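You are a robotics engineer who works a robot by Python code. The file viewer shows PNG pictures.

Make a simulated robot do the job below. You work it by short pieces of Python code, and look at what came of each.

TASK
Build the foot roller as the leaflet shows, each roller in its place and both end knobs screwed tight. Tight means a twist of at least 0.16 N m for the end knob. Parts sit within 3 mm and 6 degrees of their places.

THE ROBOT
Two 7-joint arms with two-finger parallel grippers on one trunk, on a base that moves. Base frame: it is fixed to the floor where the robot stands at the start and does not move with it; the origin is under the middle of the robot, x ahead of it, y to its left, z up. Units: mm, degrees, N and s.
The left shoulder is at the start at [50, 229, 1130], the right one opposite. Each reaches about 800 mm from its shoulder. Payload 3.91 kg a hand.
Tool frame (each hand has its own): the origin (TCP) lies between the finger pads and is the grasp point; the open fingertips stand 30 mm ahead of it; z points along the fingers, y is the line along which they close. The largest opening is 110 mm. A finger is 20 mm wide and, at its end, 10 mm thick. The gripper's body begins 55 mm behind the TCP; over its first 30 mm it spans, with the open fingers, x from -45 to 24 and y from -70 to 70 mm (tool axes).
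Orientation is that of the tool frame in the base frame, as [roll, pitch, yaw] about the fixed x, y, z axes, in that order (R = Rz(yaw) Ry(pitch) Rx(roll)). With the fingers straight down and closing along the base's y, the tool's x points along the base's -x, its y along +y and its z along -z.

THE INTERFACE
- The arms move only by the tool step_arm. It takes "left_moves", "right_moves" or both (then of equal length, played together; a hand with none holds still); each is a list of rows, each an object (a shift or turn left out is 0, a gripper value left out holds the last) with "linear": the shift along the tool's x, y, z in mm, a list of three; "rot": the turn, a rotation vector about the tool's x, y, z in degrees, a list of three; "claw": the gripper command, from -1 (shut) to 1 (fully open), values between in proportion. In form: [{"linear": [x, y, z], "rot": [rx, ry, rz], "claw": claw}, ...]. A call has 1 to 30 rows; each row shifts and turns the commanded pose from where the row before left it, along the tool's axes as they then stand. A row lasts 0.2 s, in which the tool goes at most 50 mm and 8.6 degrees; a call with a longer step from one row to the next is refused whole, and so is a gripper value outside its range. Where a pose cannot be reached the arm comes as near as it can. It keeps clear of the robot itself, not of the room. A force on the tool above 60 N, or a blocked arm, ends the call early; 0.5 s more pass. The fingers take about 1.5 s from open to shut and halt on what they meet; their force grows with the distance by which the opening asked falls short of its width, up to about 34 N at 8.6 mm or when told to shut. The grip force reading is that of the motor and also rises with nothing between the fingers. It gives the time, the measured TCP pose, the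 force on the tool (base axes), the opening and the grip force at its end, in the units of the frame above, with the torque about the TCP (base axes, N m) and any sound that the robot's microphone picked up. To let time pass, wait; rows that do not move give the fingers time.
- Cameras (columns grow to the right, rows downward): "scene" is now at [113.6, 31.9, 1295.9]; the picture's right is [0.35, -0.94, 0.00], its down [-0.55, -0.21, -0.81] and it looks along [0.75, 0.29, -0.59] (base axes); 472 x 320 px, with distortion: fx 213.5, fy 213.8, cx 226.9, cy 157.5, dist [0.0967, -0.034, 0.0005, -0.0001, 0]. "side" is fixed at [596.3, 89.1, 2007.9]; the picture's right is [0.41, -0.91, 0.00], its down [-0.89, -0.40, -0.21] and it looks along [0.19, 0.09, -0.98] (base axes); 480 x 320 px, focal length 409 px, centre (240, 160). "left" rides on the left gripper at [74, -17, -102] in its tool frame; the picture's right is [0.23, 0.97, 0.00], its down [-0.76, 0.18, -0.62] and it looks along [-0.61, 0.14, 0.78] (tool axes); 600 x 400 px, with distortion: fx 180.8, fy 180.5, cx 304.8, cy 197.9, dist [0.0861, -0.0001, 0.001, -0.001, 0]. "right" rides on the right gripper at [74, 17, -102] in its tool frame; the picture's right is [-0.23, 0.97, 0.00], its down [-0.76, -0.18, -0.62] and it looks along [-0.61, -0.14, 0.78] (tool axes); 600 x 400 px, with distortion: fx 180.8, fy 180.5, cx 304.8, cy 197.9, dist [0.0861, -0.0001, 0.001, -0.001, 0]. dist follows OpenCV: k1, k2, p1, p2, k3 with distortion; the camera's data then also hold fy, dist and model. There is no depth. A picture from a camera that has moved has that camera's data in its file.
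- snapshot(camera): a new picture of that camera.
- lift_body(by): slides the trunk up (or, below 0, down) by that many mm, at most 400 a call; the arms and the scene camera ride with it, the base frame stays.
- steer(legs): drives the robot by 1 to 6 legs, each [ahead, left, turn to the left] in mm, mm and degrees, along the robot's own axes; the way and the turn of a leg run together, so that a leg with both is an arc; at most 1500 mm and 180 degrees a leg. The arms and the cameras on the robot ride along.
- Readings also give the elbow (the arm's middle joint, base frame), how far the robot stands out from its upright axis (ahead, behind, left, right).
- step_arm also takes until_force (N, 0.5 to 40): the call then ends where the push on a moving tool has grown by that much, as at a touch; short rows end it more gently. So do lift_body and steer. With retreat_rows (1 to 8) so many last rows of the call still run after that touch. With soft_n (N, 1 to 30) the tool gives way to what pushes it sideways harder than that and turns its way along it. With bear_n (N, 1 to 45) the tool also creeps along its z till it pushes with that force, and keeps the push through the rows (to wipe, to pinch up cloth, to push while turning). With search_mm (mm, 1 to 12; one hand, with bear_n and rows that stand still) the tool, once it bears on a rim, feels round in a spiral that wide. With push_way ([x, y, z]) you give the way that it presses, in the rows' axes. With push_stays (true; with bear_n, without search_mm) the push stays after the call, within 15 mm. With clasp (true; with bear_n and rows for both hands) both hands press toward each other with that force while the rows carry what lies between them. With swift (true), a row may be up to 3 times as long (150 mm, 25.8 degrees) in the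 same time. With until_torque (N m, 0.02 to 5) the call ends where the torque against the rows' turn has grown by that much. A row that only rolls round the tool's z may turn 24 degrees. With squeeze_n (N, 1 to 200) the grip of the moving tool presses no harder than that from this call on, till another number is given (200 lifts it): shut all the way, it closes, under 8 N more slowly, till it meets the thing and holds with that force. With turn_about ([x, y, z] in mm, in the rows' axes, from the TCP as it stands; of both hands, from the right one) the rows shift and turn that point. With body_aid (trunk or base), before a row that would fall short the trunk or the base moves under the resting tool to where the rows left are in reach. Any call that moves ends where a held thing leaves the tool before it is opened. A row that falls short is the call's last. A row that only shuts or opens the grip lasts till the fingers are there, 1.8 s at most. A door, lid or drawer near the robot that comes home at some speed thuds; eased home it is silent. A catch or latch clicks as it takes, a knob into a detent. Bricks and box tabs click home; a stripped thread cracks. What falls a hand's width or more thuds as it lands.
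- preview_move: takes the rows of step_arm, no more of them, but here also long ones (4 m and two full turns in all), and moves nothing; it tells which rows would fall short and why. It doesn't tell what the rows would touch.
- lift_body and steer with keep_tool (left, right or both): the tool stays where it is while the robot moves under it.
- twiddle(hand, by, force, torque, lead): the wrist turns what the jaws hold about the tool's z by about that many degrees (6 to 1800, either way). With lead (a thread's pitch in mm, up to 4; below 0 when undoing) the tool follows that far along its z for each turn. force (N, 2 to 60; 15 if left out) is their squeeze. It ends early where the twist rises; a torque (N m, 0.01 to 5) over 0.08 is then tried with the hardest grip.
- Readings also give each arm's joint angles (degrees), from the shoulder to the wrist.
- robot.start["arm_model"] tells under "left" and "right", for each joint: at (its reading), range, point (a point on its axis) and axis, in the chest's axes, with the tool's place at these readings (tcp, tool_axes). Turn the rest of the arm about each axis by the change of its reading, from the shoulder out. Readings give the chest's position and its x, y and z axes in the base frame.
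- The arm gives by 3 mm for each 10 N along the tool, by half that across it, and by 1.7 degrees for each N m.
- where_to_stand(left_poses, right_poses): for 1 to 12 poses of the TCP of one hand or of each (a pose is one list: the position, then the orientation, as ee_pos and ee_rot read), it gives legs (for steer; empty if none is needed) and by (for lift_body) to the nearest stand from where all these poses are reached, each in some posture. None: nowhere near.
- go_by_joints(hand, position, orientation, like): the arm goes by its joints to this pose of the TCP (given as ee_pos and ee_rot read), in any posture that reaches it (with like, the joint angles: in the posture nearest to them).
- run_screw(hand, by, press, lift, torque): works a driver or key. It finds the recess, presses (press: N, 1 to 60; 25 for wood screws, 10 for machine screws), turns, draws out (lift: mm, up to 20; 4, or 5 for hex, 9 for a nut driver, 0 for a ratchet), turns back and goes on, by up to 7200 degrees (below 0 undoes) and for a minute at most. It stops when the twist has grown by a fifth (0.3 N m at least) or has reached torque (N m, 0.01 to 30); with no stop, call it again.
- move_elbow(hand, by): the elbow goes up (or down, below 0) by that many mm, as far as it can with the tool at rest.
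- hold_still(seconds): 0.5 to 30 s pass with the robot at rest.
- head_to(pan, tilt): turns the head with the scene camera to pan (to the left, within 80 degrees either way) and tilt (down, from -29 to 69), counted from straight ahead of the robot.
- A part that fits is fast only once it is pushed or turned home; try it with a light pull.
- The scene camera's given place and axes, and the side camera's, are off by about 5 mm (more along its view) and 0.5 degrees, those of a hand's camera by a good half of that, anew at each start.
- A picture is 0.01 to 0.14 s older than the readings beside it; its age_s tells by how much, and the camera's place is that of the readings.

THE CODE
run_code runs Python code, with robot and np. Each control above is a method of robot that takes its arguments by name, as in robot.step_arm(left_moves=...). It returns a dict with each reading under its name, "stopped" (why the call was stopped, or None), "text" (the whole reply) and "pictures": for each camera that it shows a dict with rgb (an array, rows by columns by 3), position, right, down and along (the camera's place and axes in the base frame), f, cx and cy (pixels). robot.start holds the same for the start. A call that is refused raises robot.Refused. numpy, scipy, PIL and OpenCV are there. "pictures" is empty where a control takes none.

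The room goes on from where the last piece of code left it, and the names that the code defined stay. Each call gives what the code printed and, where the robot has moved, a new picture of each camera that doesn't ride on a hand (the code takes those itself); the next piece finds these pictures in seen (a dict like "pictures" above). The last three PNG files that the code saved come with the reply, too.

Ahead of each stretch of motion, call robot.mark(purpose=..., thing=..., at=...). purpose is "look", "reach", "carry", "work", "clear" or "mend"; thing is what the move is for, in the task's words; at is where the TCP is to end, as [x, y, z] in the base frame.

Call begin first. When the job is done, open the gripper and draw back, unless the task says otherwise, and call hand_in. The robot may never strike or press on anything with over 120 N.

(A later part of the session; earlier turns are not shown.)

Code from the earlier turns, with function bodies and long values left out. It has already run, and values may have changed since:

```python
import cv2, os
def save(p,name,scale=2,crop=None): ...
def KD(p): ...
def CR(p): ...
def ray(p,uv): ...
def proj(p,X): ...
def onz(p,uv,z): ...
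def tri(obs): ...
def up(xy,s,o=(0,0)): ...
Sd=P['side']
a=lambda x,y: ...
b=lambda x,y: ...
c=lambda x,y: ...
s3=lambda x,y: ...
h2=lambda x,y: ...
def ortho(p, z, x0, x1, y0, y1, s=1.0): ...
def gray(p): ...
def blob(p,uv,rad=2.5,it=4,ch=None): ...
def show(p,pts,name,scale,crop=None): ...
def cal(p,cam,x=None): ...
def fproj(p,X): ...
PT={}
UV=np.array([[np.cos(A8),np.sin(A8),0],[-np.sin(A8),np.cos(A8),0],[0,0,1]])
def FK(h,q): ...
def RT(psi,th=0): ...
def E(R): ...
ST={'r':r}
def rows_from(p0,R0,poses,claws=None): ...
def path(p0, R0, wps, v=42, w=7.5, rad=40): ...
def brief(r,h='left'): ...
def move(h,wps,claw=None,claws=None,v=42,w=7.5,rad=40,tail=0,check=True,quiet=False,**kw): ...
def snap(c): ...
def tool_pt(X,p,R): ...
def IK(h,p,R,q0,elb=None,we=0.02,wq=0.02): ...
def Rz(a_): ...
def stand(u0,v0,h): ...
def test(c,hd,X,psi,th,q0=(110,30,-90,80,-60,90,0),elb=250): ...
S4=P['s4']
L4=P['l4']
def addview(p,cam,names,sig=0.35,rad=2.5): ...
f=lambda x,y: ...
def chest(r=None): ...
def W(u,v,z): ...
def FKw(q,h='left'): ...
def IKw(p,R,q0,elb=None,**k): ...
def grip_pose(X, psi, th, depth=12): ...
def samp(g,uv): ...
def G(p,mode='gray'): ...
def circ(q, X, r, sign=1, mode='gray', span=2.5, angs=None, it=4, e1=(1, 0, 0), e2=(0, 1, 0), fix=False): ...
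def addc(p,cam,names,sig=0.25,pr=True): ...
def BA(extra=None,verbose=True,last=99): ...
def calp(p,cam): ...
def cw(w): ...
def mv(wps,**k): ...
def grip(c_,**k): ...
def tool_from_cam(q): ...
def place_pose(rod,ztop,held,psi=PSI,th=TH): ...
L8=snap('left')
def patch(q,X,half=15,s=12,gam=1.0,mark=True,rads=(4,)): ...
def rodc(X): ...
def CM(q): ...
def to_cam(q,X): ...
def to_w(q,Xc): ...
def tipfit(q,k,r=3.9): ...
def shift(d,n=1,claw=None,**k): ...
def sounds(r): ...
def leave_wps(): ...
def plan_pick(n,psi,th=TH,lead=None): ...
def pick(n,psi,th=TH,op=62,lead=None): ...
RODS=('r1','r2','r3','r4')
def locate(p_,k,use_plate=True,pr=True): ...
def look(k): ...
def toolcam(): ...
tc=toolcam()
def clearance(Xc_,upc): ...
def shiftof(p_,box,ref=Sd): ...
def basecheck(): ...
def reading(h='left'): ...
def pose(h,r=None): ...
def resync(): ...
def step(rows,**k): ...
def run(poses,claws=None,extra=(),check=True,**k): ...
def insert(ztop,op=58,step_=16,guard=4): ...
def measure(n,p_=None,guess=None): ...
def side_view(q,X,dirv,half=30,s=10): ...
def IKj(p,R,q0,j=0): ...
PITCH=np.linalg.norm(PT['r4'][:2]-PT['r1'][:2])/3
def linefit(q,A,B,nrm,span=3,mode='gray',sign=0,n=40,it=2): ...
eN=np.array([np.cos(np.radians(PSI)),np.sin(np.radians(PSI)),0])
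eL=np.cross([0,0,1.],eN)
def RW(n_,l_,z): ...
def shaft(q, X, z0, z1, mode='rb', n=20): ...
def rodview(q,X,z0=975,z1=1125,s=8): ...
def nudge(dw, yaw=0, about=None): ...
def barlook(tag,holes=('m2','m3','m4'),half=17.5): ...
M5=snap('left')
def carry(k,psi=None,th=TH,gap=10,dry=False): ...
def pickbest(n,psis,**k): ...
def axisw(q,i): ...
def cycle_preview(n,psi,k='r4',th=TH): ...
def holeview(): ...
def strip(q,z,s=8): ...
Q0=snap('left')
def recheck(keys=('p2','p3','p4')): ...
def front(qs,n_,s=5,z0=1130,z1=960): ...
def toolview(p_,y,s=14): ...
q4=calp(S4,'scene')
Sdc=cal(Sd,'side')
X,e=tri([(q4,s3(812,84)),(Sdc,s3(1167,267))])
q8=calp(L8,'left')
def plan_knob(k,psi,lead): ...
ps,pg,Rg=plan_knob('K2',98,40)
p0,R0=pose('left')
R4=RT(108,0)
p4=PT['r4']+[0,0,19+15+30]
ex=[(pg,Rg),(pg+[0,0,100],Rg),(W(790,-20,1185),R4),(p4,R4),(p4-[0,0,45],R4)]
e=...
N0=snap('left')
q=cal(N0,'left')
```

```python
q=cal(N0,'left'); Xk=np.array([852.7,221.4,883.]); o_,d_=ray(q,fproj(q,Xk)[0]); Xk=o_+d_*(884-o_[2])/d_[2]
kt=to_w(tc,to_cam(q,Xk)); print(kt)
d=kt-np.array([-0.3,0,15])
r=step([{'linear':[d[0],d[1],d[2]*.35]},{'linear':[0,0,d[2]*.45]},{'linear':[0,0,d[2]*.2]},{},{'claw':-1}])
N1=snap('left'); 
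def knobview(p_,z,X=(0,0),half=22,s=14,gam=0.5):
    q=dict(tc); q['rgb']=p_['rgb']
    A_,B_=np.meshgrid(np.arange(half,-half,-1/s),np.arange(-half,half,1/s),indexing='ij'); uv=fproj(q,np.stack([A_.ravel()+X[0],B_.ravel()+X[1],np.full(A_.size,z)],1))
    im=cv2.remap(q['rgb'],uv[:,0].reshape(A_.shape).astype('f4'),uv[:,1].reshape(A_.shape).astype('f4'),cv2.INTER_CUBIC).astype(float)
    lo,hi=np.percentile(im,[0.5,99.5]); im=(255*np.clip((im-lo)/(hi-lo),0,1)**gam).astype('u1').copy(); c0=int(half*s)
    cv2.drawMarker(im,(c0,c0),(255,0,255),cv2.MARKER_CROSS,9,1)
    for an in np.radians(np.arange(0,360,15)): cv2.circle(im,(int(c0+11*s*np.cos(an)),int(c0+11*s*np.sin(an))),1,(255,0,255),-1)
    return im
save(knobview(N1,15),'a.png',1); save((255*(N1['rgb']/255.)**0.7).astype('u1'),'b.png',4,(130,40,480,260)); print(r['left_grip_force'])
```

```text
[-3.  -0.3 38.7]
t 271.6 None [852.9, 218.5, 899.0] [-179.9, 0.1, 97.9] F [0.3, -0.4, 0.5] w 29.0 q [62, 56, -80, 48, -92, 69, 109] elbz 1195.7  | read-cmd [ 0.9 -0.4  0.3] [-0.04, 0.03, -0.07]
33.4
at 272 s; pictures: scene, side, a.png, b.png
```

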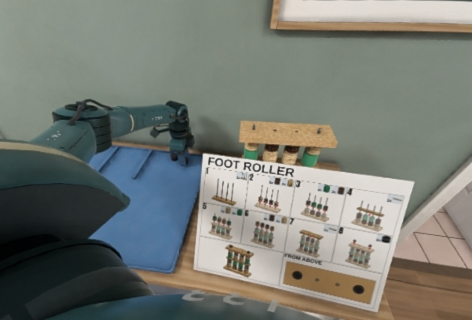

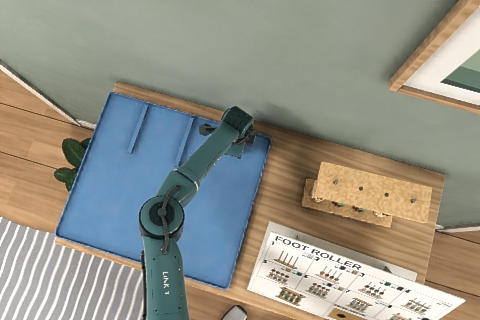

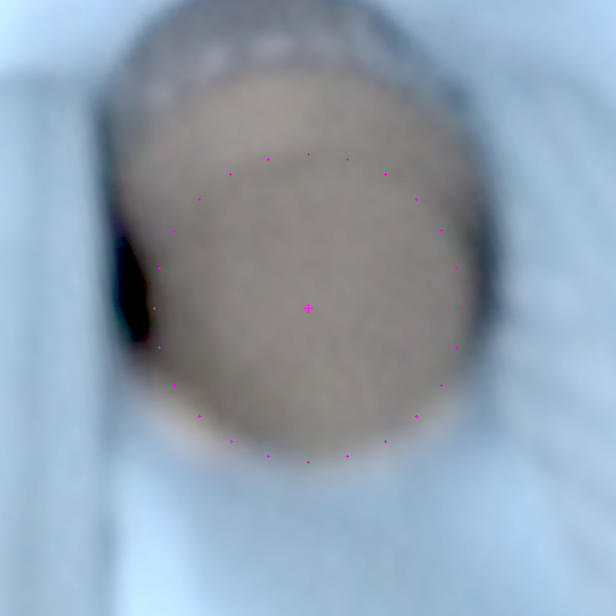

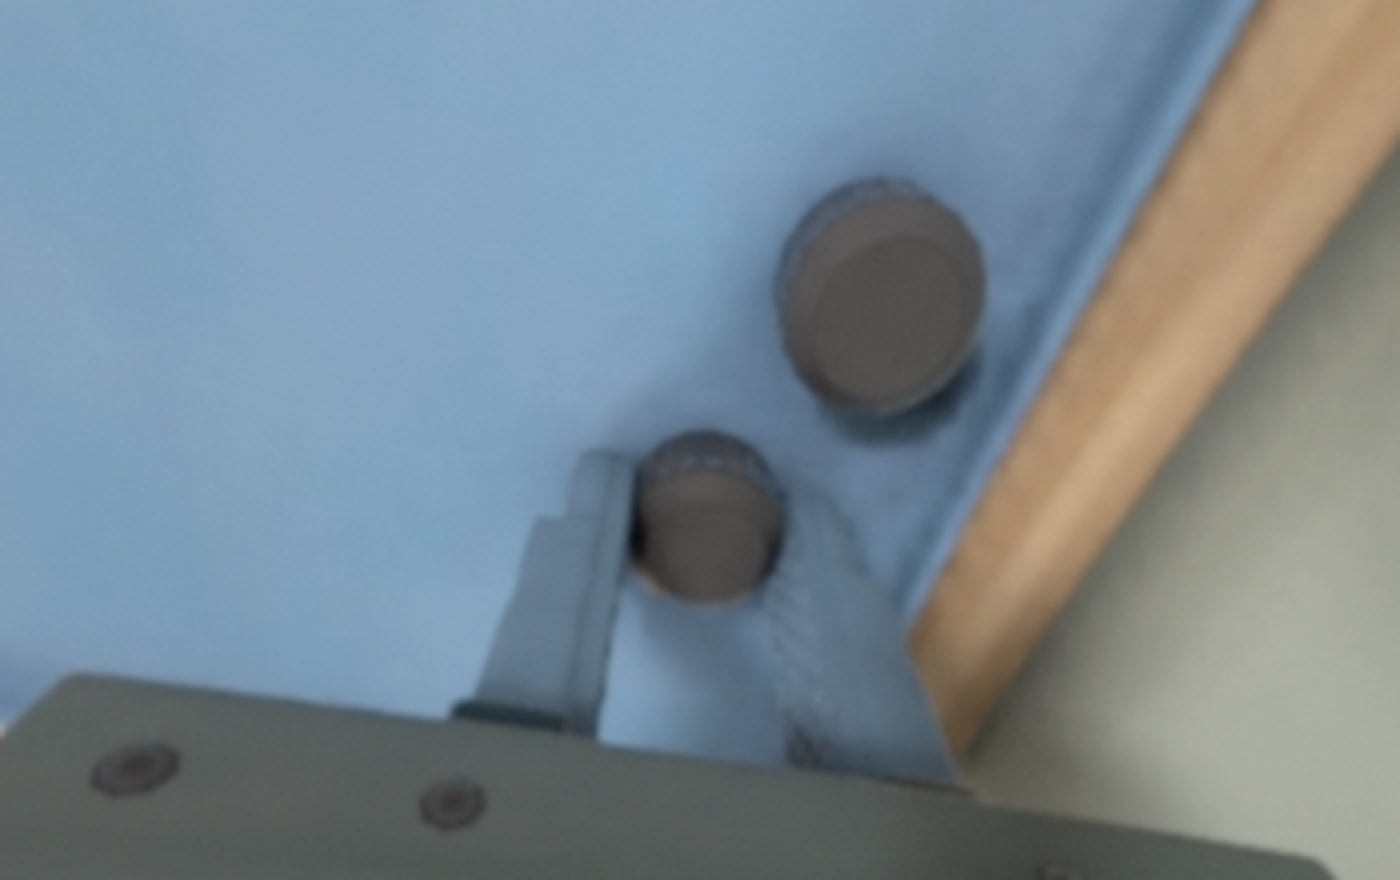

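```python
def knob_carry(k,psi):
    p0,R0=pose('left'); Rn=RT(psi,0); pn=PT[k]+[0,0,35+30]
    robot.mark(purpose='carry',thing='end knob',at=(PT[k]+[0,0,33]).tolist())
    r=run(path(p0,R0,[(p0+W(-8,0,90),R0),(W(815,0,1180),Rn),(pn+[0,0,8],Rn),(pn,Rn)],v=46,w=8,rad=70))
    return knob_look(k)
def knob_look(k):
    p_=snap('left'); q=cal(p_,'left'); pts={kk:fproj(q,PT[kk])[0] for kk in RODS}
    show(p_,pts,'b.png',4,(130,20,480,260))
    save(np.hstack([knobview(p_,15,half=15,s=16),patch(q,PT[k],15,16,0.7,rads=(2.8,4))]+[patch(q,np.r_[PT[kk][:2],1101],15,16,0.7,rads=(4.7,)) for kk in (('r3',) if k=='r4' else ('r2',))]),'a.png',1)
    return p_,q
N2,q=knob_carry('r4',112)
```

```text
t 275.0 None [844.8, -210.0, 1177.6] [-179.9, 0.0, 112.0] F [0.1, 0.7, 0.5] w 29.0 q [95, 6, -78, 33, -98, 101, 159] elbz 1315.8  | read-cmd [1.2 0.3 0. ] [-0.04, 0.09, 0.0]
at 275 s; pictures: scene, side, b.png, a.png
```

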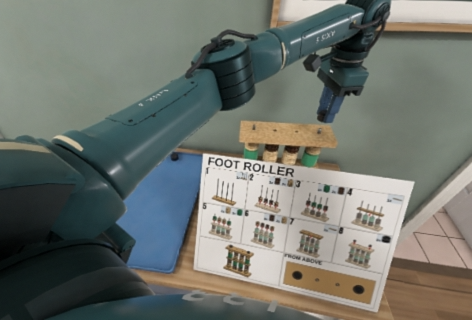

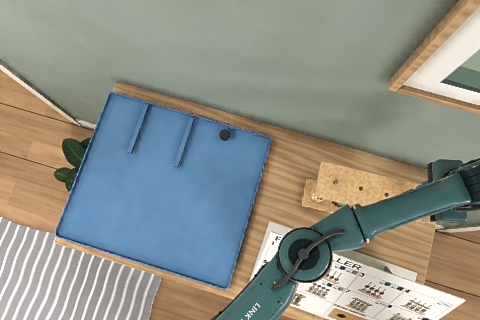

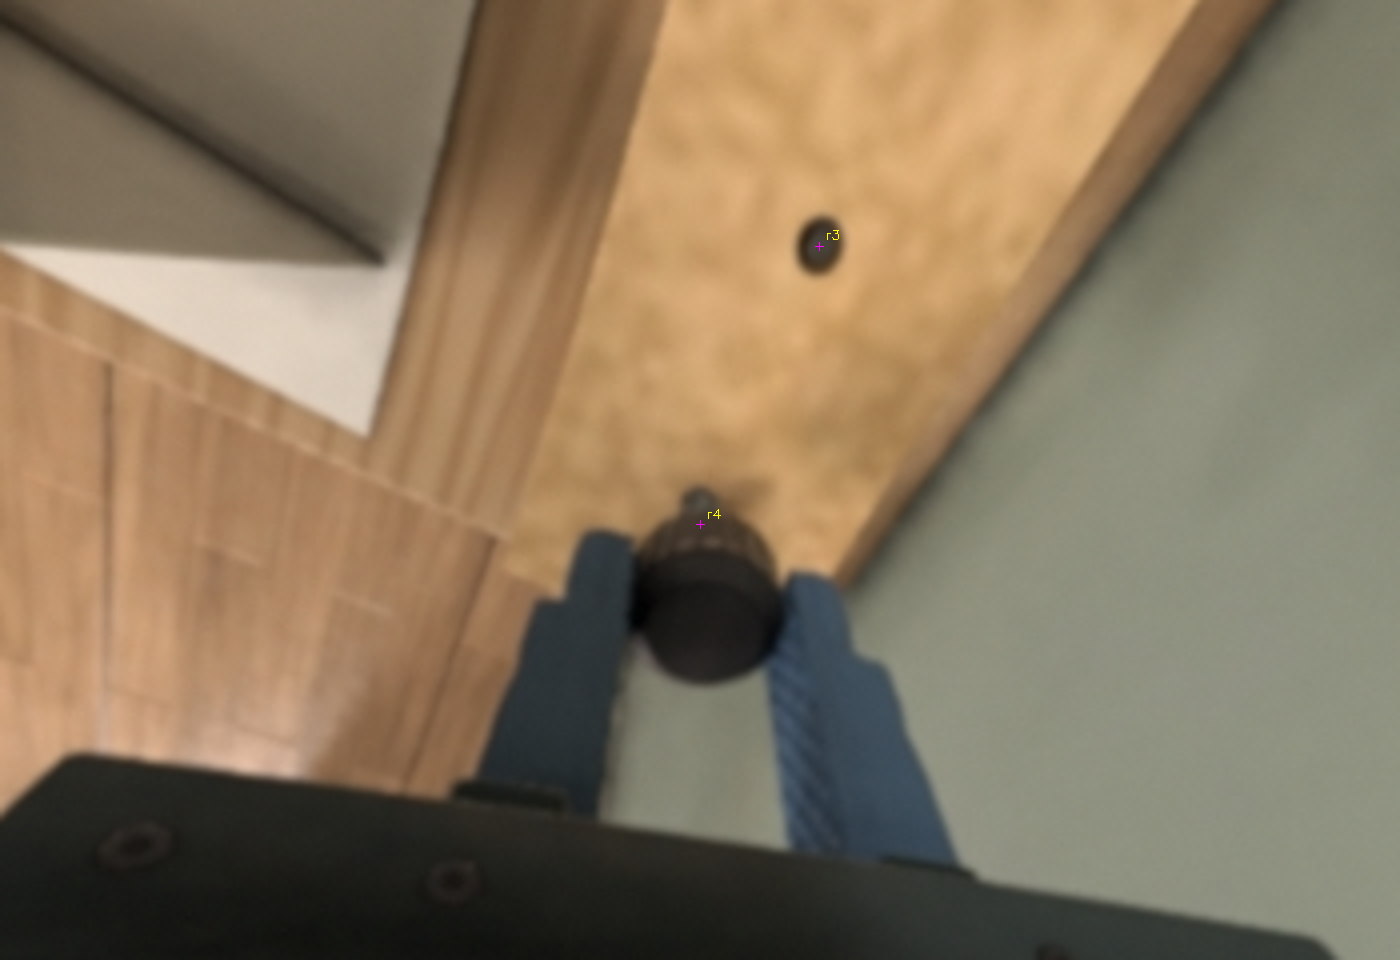

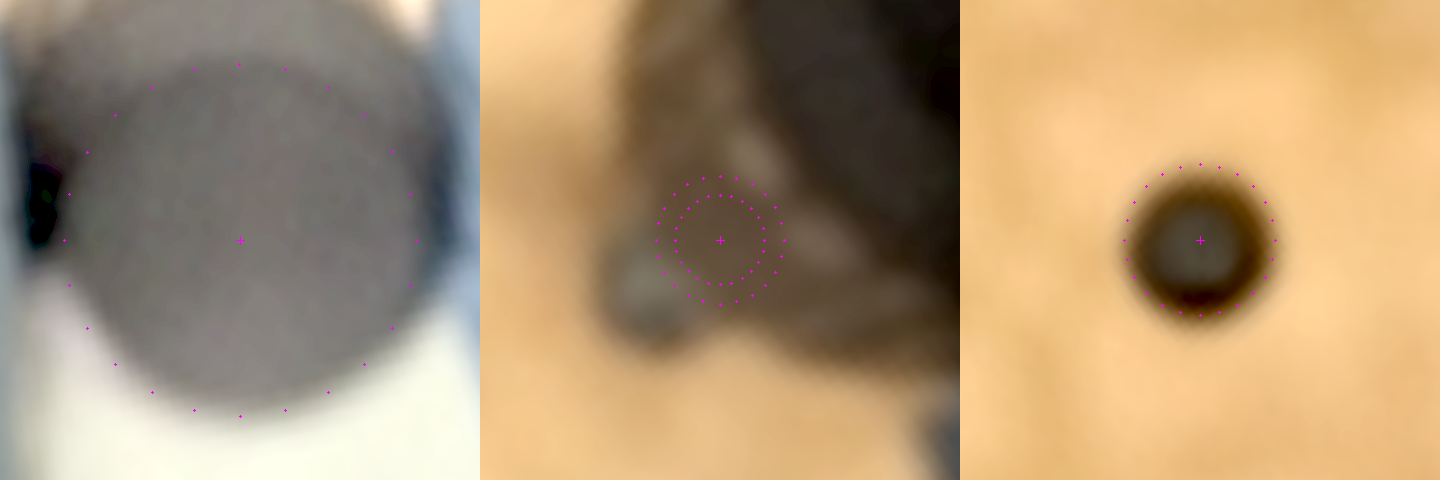

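```python
def rod_in_tool(q,k,nb):
    Xn,r_,e=circ(q,np.r_[PT[nb][:2],1101],4.6,span=2); print('hole',nb,Xn-PT[nb],round(r_,2),round(e,2))
    sg=1 if k=='r1' else -1
    est=Xn+sg*PITCH*(eL+eN*np.radians(-0.3)); 
    d=q['position']-est; a0=np.degrees(np.arctan2(d[1],d[0]))
    Xf,r_,e=circ(q,est,4.5,1,'gray',2,np.arange(-75,76,8)+a0,fix=True); print('foot',k,Xf-PT[k],'from neighbour',est-PT[k],round(e,2))
    for n_ in (-40.5,40.5): print('edge',n_,linefit(q,RW(n_,sg*20,1101),RW(n_,sg*95,1101),eN,3,'gray',-np.sign(n_)))
    out=[to_w(tc,to_cam(q,np.r_[X[:2],PT[k][2]])) for X in (est,Xf)]; print('tip in tool',out); return out
o=rod_in_tool(q,'r4','r3')
```

```text
hole r3 [-0.5  0.   2.9] 4.61 0.04
foot r4 [ -0.3   0.1 -11.6] from neighbour [ -0.2   0.1 -11.6] 0.07
edge -40.5 (np.float64(-0.27), np.float64(-0.05), 0.09, 40)
edge 40.5 (np.float64(-0.53), np.float64(0.75), 0.22, 40)
tip in tool [array([-0.2, -0.5, 64.8]), array([-0.2, -0.6, 64.8])]
at 275 s; pictures: none, as the robot has not moved
```

```python
z0=pose('left')[0][2]
r=step([{'linear':[-0.4,-0.7,8]},{'linear':[0,0,10]},{'linear':[0,0,7]}]+[{'linear':[0,0,2.5]}]*6,until_force=4); print(z0,r['left_ft_torque'])
N3=snap('left'); q=cal(N3,'left'); Xn,r_,e=circ(q,np.r_[PT['r3'][:2],1101],4.6,span=2); print(Xn-PT['r3'],r_,'tip in tool',to_w(tc,to_cam(q,np.r_[(Xn-PITCH*eL)[:2],PT['r4'][2]])))
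save(N3,'b.png',4,(130,20,480,260)); save(knobview(N3,15,half=15,s=16),'a.png',1); save(snap('scene'),'c.png',14,(290,95,350,160))
```

```text
t 277.4 stopped in row 7 (left hand): the force on the tool changed by as much as was asked; the commanded pose now lies on the row's line, as far along as the tool got [843.7, -210.7, 1149.8] [-179.8, -0.1, 112.0] F [0.4, -0.3, -0.4] w 29.0 q [92, 8, -78, 36, -98, 98, 160] elbz 1297.9 
1177.5740598630202 [0.01, 0.03, -0.04]
[-0.6  1.1  2.9] 4.689374969985929 tip in tool [-1.  -0.3 37. ]
at 277 s; pictures: scene, side, b.png, a.png, c.png
```

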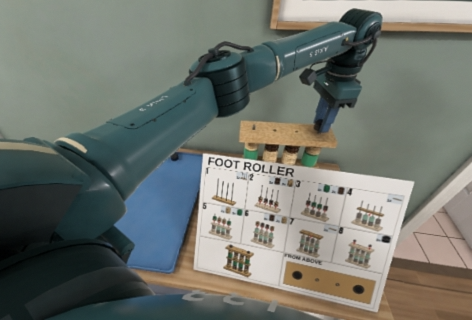

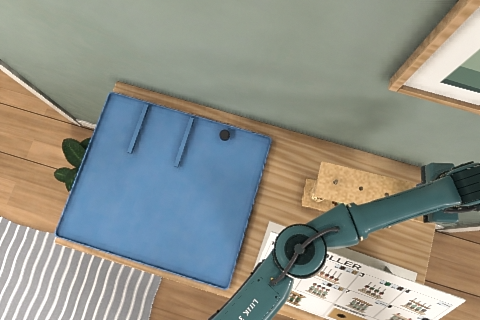

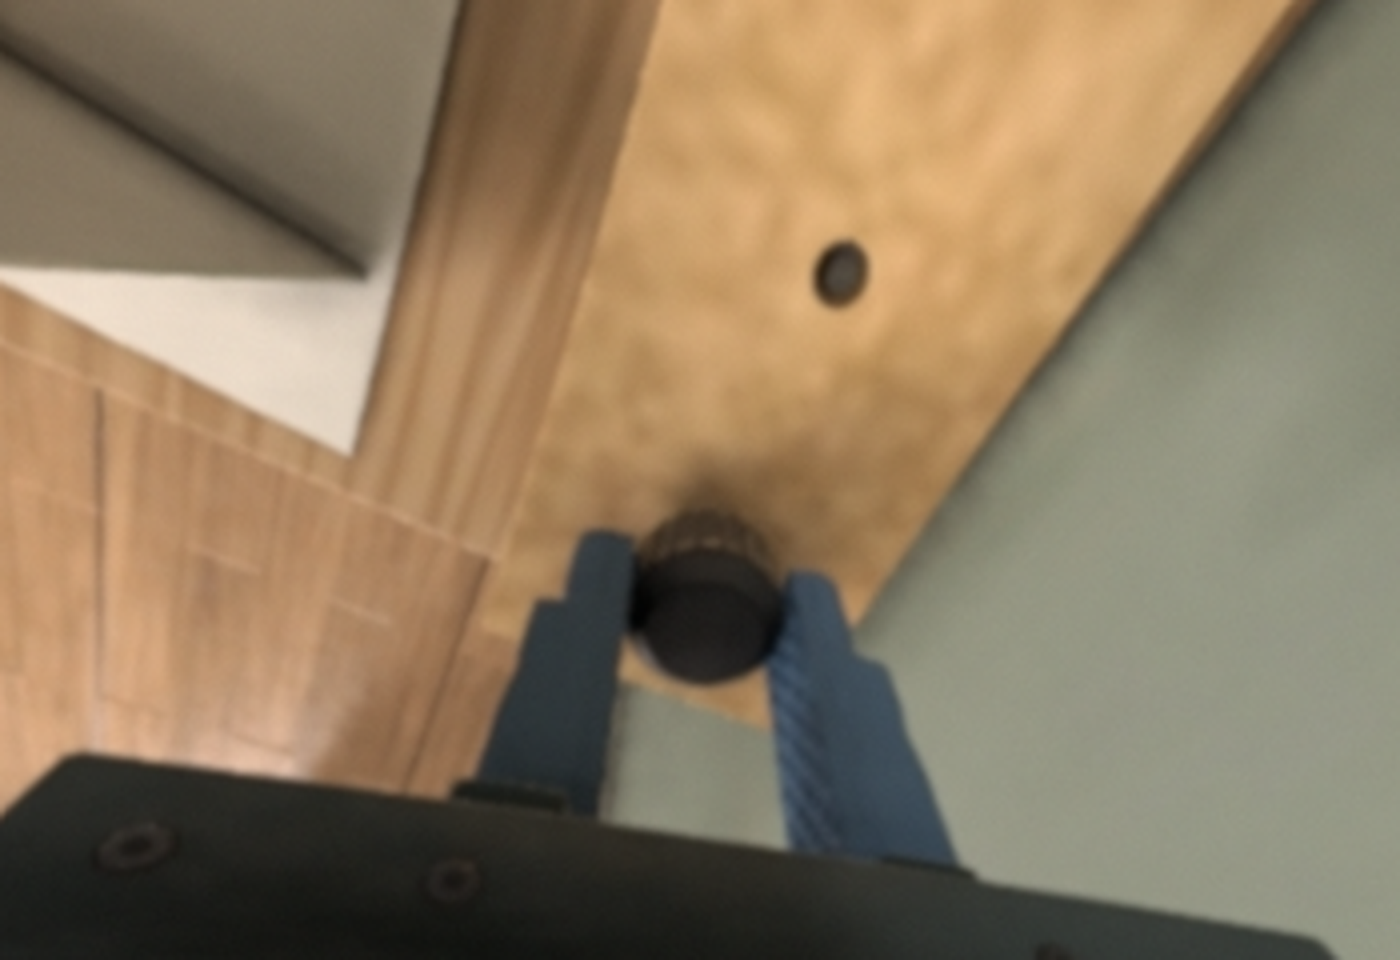

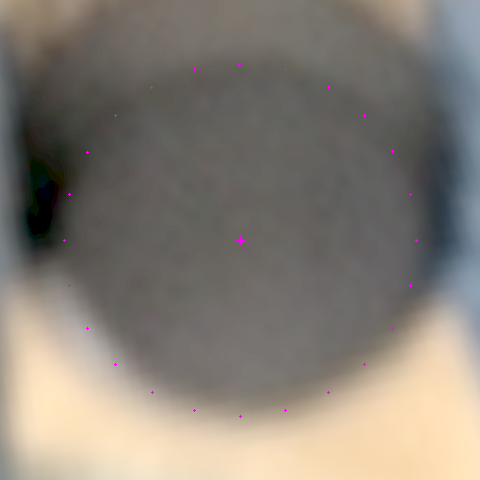

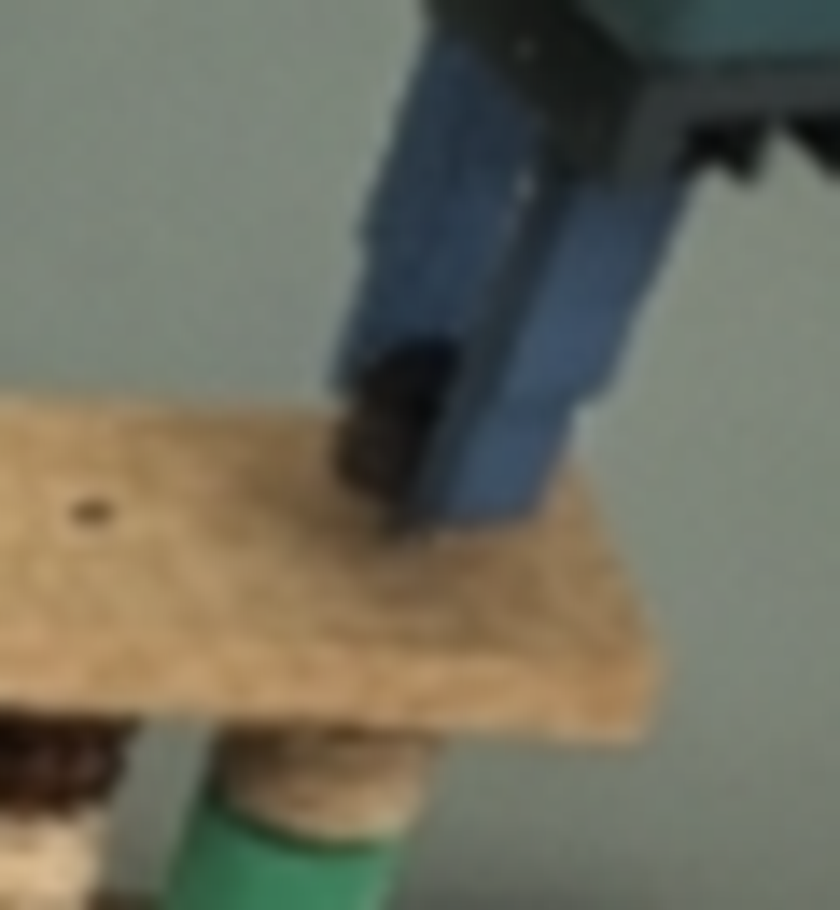

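```python
import inspect
q=snap('left'); save(q,'l.png',2)
s=snap('scene'); save(s,'s.png',2)
sd=snap('side'); save(sd,'sd.png',2)
print(pose('left'))
```

```text
(array([ 843.7, -210.7, 1149.8]), array([[-0.4,  0.9, -0. ],
       [ 0.9,  0.4,  0. ],
       [ 0. , -0. , -1. ]]))
at 277 s; pictures: l.png, s.png, sd.png
```

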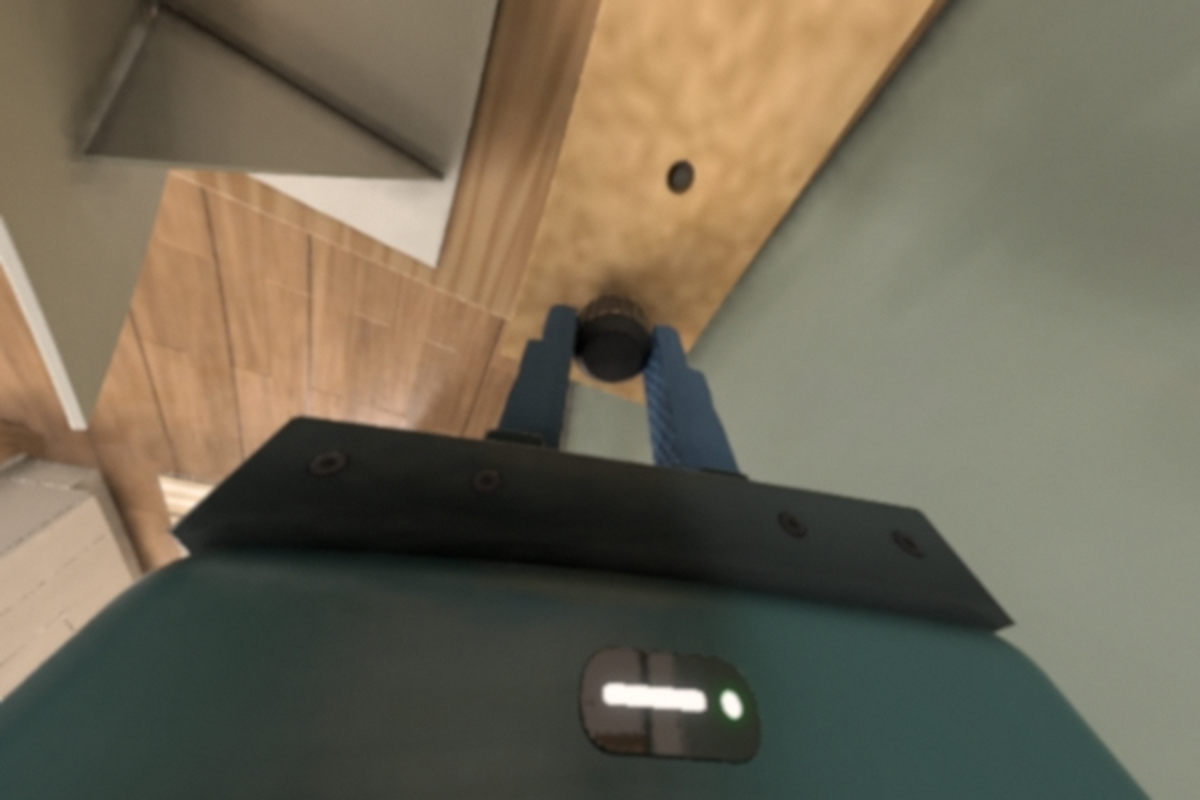

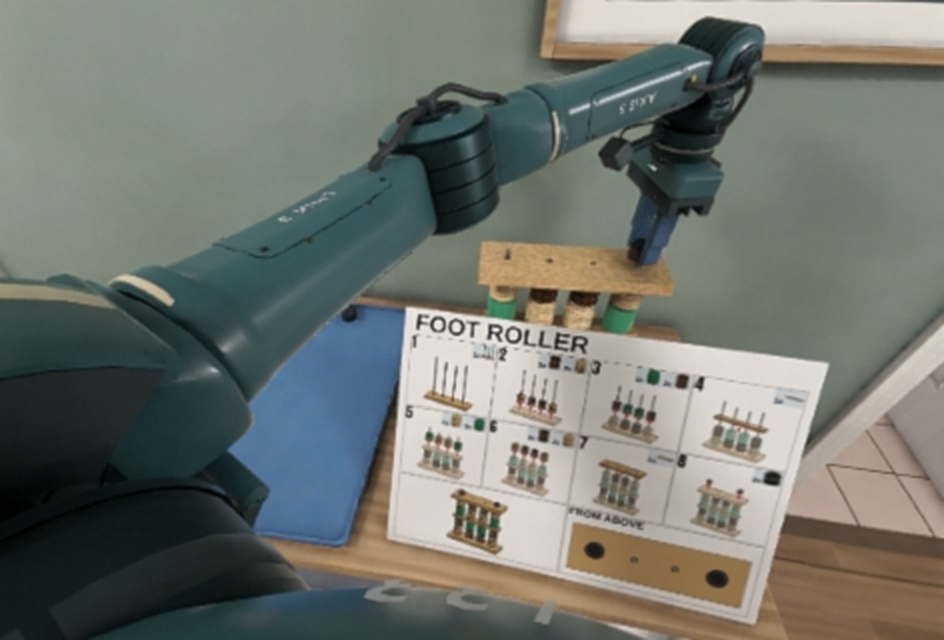

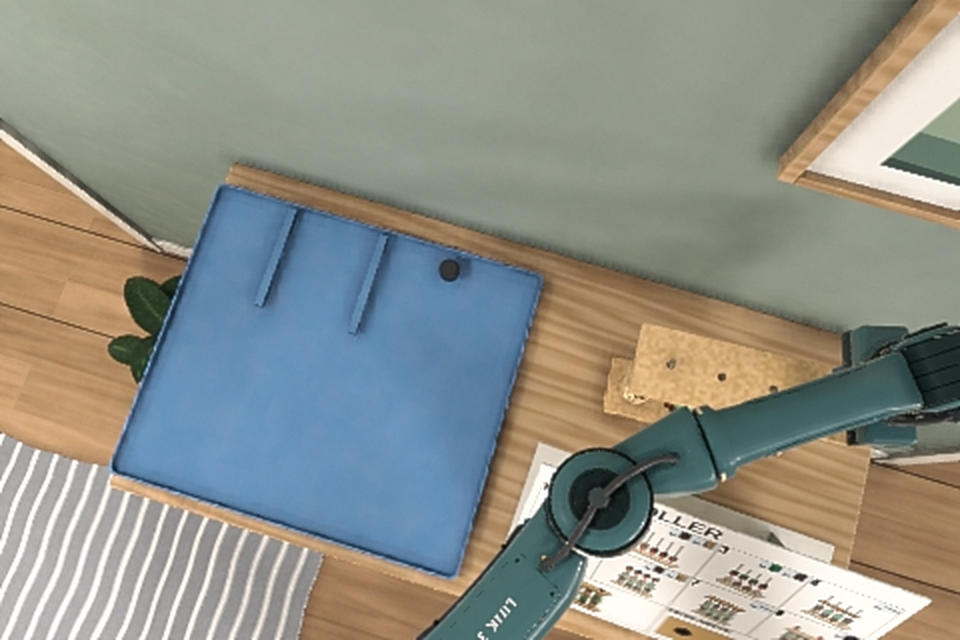

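```python
print(ST['r']['text'][:1500])
robot.mark(purpose='work',thing='end knob',at=[843.6,-210.3,1146])
r=step([{'linear':[-0.6,-0.35,0.8]},{},{},{},{}],bear_n=5)
print(r['text'][:1500])
q=snap('left'); save(q,'l.png',5,(250,110,370,210))
```

```text
time: 277.4
left_ee_pos: [843.7, -210.7, 1149.8]
left_ee_rot: [-179.8, -0.1, 112.0]
left_ft_force: [0.4, -0.3, -0.4]
left_ft_torque: [0.01, 0.03, -0.04]
left_width: 29.0
left_grip_force: 34.2
left_joint angles: [91.7, 7.6, -78.3, 36.1, -98.5, 98.5, 160.0]
left_elbow: [632.0, -4.2, 1297.9]
right_ee_pos: [247.7, -555.6, 1103.3]
right_ee_rot: [-179.9, -14.9, 150.0]
right_ft_force: [-0.5, -0.3, 0.3]
right_ft_torque: [0.01, 0.01, -0.01]
right_width: 110.1
right_grip_force: 0.1
right_joint angles: [100.6, 110.6, -97.9, 137.4, -81.9, 106.0, -141.3]
right_elbow: [-9.5, -598.9, 1266.5]
left joints allow a turn about the tool's z of: [330.0, -10.0]
trunk travel left (down, up): [-506.0, -3.0]
robot x, y, heading: [203.5, -116.1, -20.1]
stands out: [689.0, 295.0, 317.0, 588.0]
chest position: [207.4, -114.5, 1285.4]
chest axes: [[0.9399, -0.3413, 0.0002], [0.3413, 0.9399, 0.0], [-0.0002, 0.0, 1.0]]
head pan, tilt: [36.1, 42.0]
stopped in row 7 (left hand): the force on the tool changed by as much as was asked; the commanded pose now lies on the row's line, as far along as the tool got
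t 278.6 None [844.4, -211.4, 1148.8] [-180.0, 0.3, 112.1] F [0.7, -1.6, 4.8] w 29.0 q [92, 8, -78, 36, -99, 98, 160] elbz 1300.2 
time: 278.6
left_ee_pos: [844.4, -211.4, 1148.8]
left_ee_rot: [-180.0, 0.3, 112.1]
left_ft_force: [0.7, -1.6, 4.8]
left_mean force: [1.4, -1.28, 3.63]
left_ft_torque: [-0.1, -0.05, 0.0]
left_width: 29.0
left_grip_force: 34.4
left_joint angles: [91.5, 7.6, -78.3, 36.2, -98.6, 97.9, 160.1]
left_elbow: [630.7, -2.2, 1300.2]
right_ee_pos: [247.7, -555.8, 1103.1]
right_ee_rot: [-179.9, -14.9, 150.0]
right_ft_force: [0.1, -0.1, -0.1]
right_mean force: [0.22, -0.19, 0.27]
right_ft_torque: [0.01, 0.02, -0.02]
right_width: 110.1
right_grip_force: 0.0
right_joint angles: [100.6, 110.6, -98.0, 137.4, -81.9, 105.9, -141.3]
right_elbow: [-8.8, -596.3, 1268.7]
left joints allow a turn about the tool's z of: [330.0, -10.0]
trunk travel left (down, up): [-506.0, -3.0]
robot x, y, heading: [203.5, -116.1, -20.1]
stands out: [689.0, 295.0, 317.0, 588.0]
chest position: [207.3, -114.8, 1285.5]
chest axes: [[0.9399, -0.3414, 0.0002], [0.3414, 0.9399, 0.0003], [-0.0003, -0.0002, 1.0]]
head pan, tilt: [36.1, 42.0]
at 279 s; pictures: scene, side, l.png
```

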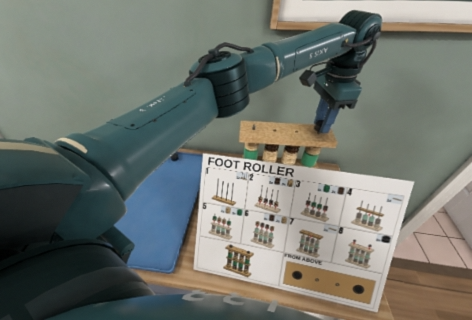

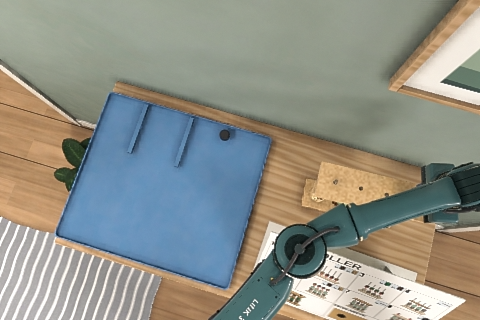

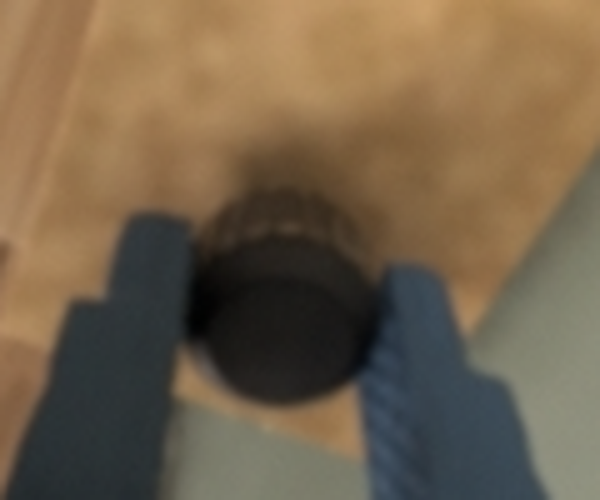

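```python
np.set_printoptions(precision=2,suppress=True)
q=cal(snap('left'),'left')
try:
    Xn,r_,e=circ(q,np.r_[PT['r3'][:2],1101],4.6,span=2); print('hole r3',Xn-PT['r3'],r_,e)
    est=Xn-PITCH*(eL+eN*np.radians(-0.3)); print('tip in tool',to_w(tc,to_cam(q,np.r_[est[:2],1112.6])))
    for n_ in (-40.5,40.5): print('edge',n_,linefit(q,RW(n_,-40,1101),RW(n_,60,1101),eN,3,'gray',-np.sign(n_)))
except Exception as ex: print(ex)
save(knobview(q,15),'kv.png',1)
s=snap('scene'); save(s,'s.png',8,(295,95,350,150))
```

```text
hole r3 [-1.81  1.09  2.95] 4.669032529189721 0.05018450878195413
tip in tool [ 1.11 -0.56 33.58]
edge -40.5 (np.float64(-1.24), np.float64(-0.36), 0.08, 13)
edge 40.5 (np.float64(-2.39), np.float64(-0.3), 0.07, 26)
at 280 s; pictures: kv.png, s.png
```

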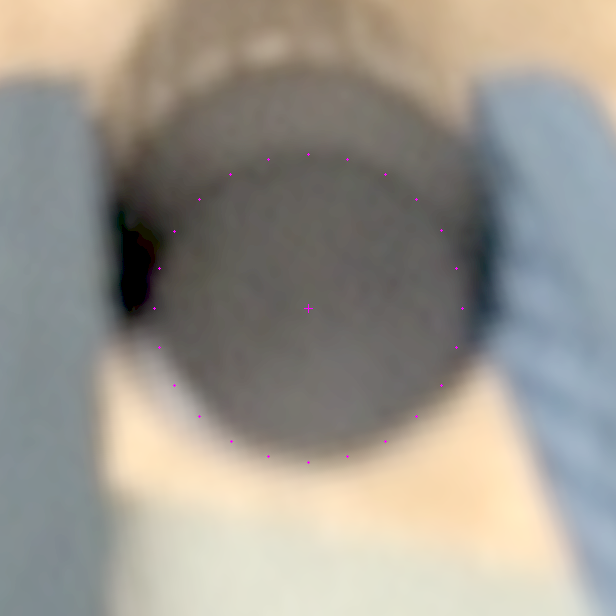

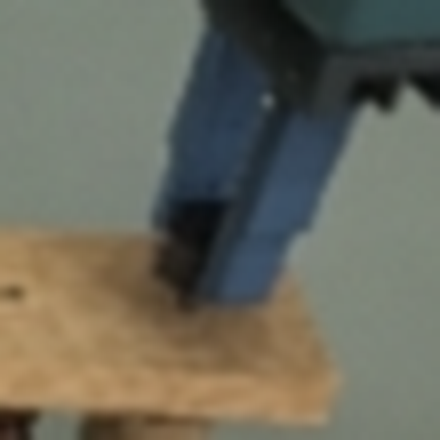

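```python
sn=robot.snapshot(camera='left'); print(sn.keys()); print(sn['text'][:900])
p_=sn['pictures']['left']; print({k:v for k,v in p_.items() if k!='rgb'})
print(tc.keys(), tc['position'])
def tcp_from_pic(p_):
    Rc=np.array([p_['right'],p_['down'],p_['along']]).T
    Rt=np.array([[0.23,0.97,0.0],[-0.76,0.18,-0.62],[-0.61,0.14,0.78]]).T
    R=Rc@np.linalg.inv(Rt); return np.array(p_['position'])-R@np.array([74,-17,-102.])
print(tcp_from_pic(p_), tcp_from_pic(q))
r=robot.hold_still(seconds=0.5); ST['r']=r; print(r['text'][:420])
```

```text
dict_keys(['stopped', 'text', 'taken', 'pictures'])
taken
{'position': array([ 799.1, -148.1, 1247.7]), 'right': array([ 0.82,  0.57, -0.  ]), 'down': array([ 0.45, -0.64,  0.63]), 'along': array([ 0.36, -0.51, -0.78]), 'f': 180.8, 'cx': 304.8, 'cy': 197.9, 'fy': 180.5, 'dist': array([ 0.09, -0.  ,  0.  , -0.  ,  0.  ]), 'model': 'radial', 'age_s': 0.035}
dict_keys(['position', 'right', 'down', 'along', 'f', 'cx', 'cy', 'fy', 'dist', 'model', 'age_s', 'rgb']) [ 71.13 -17.22 -99.68]
[ 842.96 -210.55 1145.96] [ 844.05 -212.21 1143.77]
time: 280.3
left_ee_pos: [844.6, -211.5, 1148.5]
left_ee_rot: [-180.0, 0.3, 112.0]
left_ft_force: [3.0, -1.8, 4.2]
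left_mean force: [2.35, -2.42, 3.96]
left_ft_torque: [-0.07, -0.11, 0.03]
left_width: 29.0
left_grip_force: 33.7
left_joint angles: [91.5, 7.6, -78.4, 36.2, -98.6, 97.8, 160.1]
left_elbow: [630.7, -2.2, 1300.2]
right_ee_pos: [247.8, -555.8, 1103.2]
right_ee_rot: [-179.9, -14.9, 150.0]
right_ft_force: [0.
at 280 s; pictures: scene, side
```

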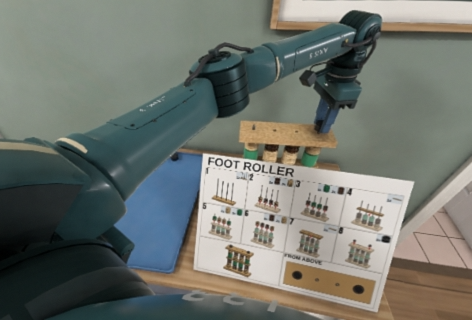

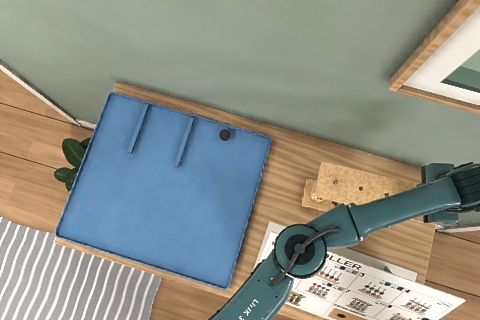

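```python
resync(); p0,R0=pose('left')
d=R0.T@np.array([0.55,-0.6,0])
robot.mark(purpose='work',thing='end knob',at=[845,-212,1147])
r=step([{'linear':[d[0],d[1],0]},{},{},{},{}],bear_n=5)
print(r['text'][:260])
def tipnow(k='r4',nb='r3'):
    q=cal(snap('left'),'left'); sg=1 if k=='r1' else -1
    Xn,r_,e=circ(q,np.r_[PT[nb][:2],1101],4.6,span=2); est=Xn+sg*PITCH*(eL+eN*np.radians(-0.3))
    print('hole',nb,(Xn-PT[nb])[:2],round(r_,2),round(e,2),'tip in tool',to_w(tc,to_cam(q,np.r_[est[:2],1112.6])),'cam',q['position'])
    return q
q=tipnow()
```

```text
t 281.8 None [843.3, -211.6, 1142.0] [-179.9, 0.2, 112.0] F [1.4, -1.3, 1.9] w 29.0 q [91, 7, -78, 36, -99, 97, 160] elbz 1294.5 
time: 281.8
left_ee_pos: [843.3, -211.6, 1142.0]
left_ee_rot: [-179.9, 0.2, 112.0]
left_ft_force: [1.4, -1.3, 1.9]
left_mean force: [1.97, -1.82, 1.15]
left_ft_torque: [-0.06, -0.07, 0.03]
left_width: 29.0
left_grip_force: 34.0
left_joint angles: [91.0, 7.3, -
hole r3 [-1.08  0.8 ] 4.69 0.04 tip in tool [ 1.89 -0.98 28.56] cam [ 801.78 -150.85 1240.58]
at 282 s; pictures: scene, side
```

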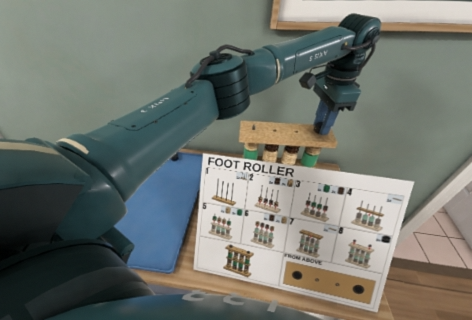

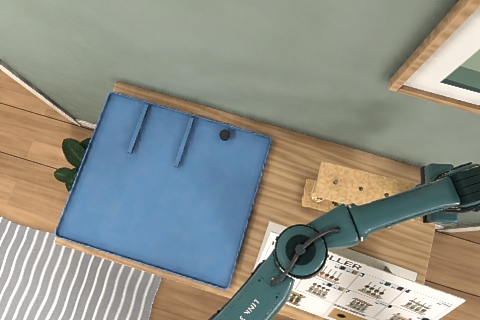

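```python
q=cal(snap('left'),'left'); save(q,'l.png',5,(250,110,370,210)); save(knobview(q,15),'kv.png',1)
s=snap('scene'); save(s,'s.png',8,(295,95,350,150))
```

```text
at 282 s; pictures: l.png, kv.png, s.png
```

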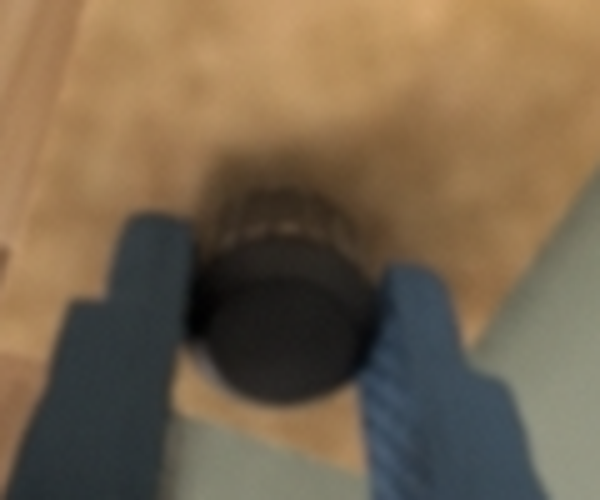

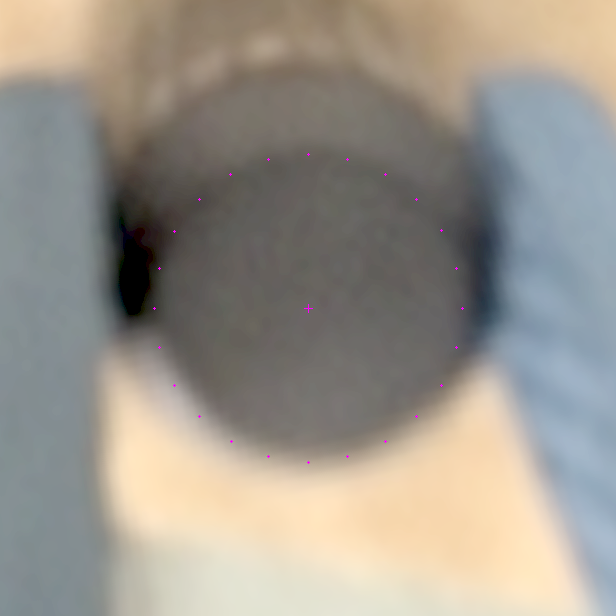

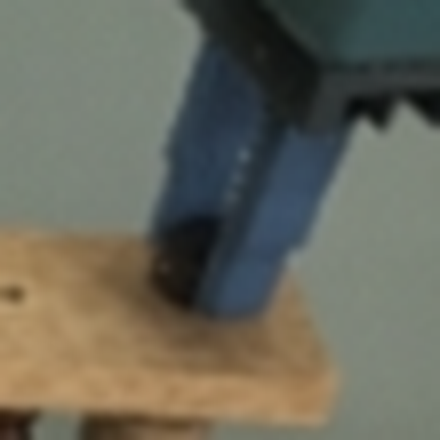

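```python
resync(); p0,R0=pose('left'); d=R0.T@np.array([0.3,-0.3,0])
rows=[{'linear':[d[0],d[1],0],'rot':[0,0,12]}]+[{'rot':[0,0,23.5]} for _ in range(12)]+[{'rot':[0,0,12]}]
print(robot.preview_move(left_moves=rows)['text'][:300])
robot.mark(purpose='work',thing='end knob',at=[843.6,-211.8,1140])
r=step(rows,bear_n=4,until_torque=0.15)
print(r['text'][:330]); print(r['text'][-400:])
q=cal(snap('left'),'left'); save(q,'l.png',2); print(q['position'])
```

```text
every row is in reach
t 285.4 None [845.7, -210.8, 1140.5] [-180.0, 0.2, 166.0] F [1.5, 1.4, 4.1] w 29.0 q [93, 7, -85, 35, -93, 96, -146] elbz 1304.1 
time: 285.4
left_ee_pos: [845.7, -210.8, 1140.5]
left_ee_rot: [-180.0, 0.2, 166.0]
left_ft_force: [1.5, 1.4, 4.1]
left_ft_torque: [0.05, -0.15, 0.03]
left_width: 29.0
left_grip_force: 34.5
left_joint angles: [92.8, 7.4, -84.6, 35.4, -93.2, 95.5, -146.2]
left_elbow: [629.1, -1.1, 1304.1]
right_ee_pos: [247.6, -555.6, 1103.3]
righ
106.0, -141.3]
right_elbow: [-10.9, -597.9, 1268.5]
left joints allow a turn about the tool's z of: [20.0, -320.0]
trunk travel left (down, up): [-506.0, -3.0]
robot x, y, heading: [203.5, -116.1, -20.1]
stands out: [679.0, 295.0, 313.0, 588.0]
chest position: [205.6, -115.8, 1284.4]
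chest axes: [[0.9399, -0.3414, 0.0004], [0.3414, 0.9399, 0.0], [-0.0004, 0.0001, 1.0]]
head pan, tilt: [36.1, 42.0]
[ 769.89 -209.14 1240.58]
at 285 s; pictures: scene, side, l.png
```

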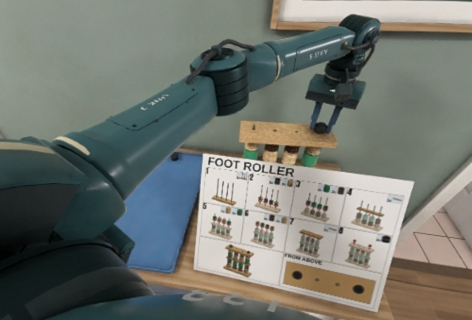

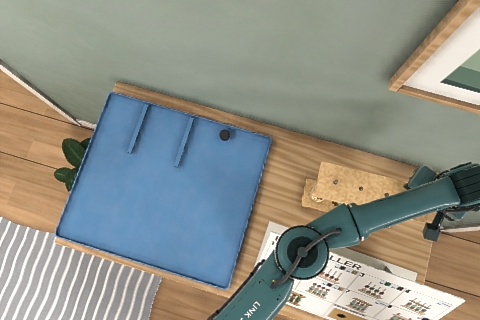

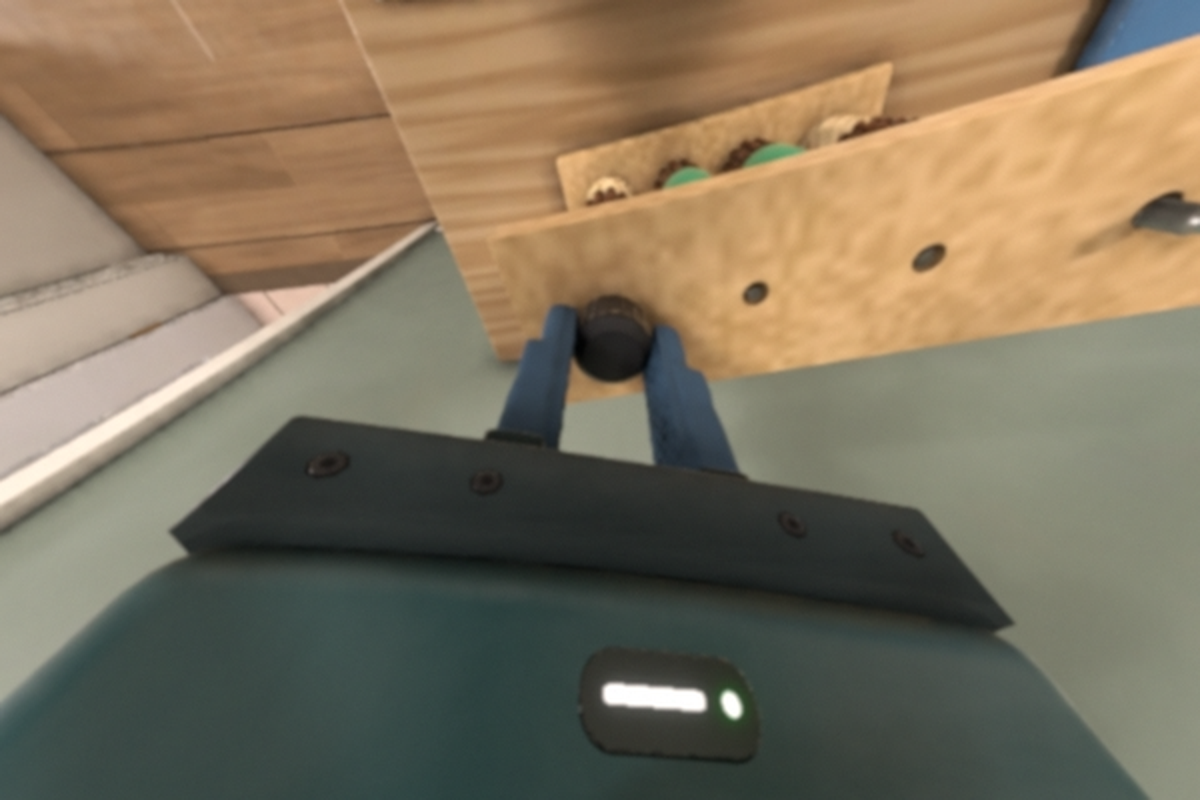

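```python
robot.mark(purpose='work',thing='end knob',at=[845,-211,1136])
r=robot.twiddle(hand='left',by=1800,force=15,torque=0.22,lead=1.5); ST['r']=r; resync()
print(r['text'])
q=cal(snap('left'),'left'); save(q,'l.png',2); print(q['position'])
s=snap('scene'); save(s,'s.png',8,(295,95,350,150))
```

```text
time: 345.6
left_ee_pos: [843.9, -211.5, 1157.1]
left_ee_rot: [-180.0, 0.3, -14.4]
left_ft_force: [-0.1, -0.4, 0.2]
left_mean force: [0.19, 0.28, 3.15]
left_ft_torque: [-0.02, 0.0, 0.01]
left_width: 6.0
left_grip_force: 0.2
left_joint angles: [95.1, 7.3, -86.9, 35.2, -90.1, 96.4, 33.5]
left_elbow: [629.5, -4.8, 1313.8]
right_ee_pos: [248.6, -555.6, 1116.9]
right_ee_rot: [-179.9, -14.9, 150.0]
right_ft_force: [-0.4, 0.7, 0.1]
right_mean force: [-0.15, 0.57, 0.32]
right_ft_torque: [0.03, 0.0, 0.01]
right_width: 110.1
right_grip_force: 0.0
right_joint angles: [101.4, 110.3, -95.2, 137.3, -79.3, 108.5, -140.6]
right_elbow: [-5.2, -594.9, 1267.0]
trunk travel left (down, up): [-506.0, -3.0]
robot x, y, heading: [203.5, -116.0, -20.1]
stands out: [730.0, 295.0, 310.0, 587.0]
chest position: [206.0, -115.9, 1284.3]
chest axes: [[0.9399, -0.3413, 0.0], [0.3413, 0.9399, 0.0], [0.0, 0.0, 1.0]]
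head pan, tilt: [36.1, 42.0]
fingers rolled: 720.0
strokes: 5
stopped: the grip shut on nothing
[ 916.21 -212.75 1255.98]
at 346 s; pictures: scene, side, l.png, s.png
```

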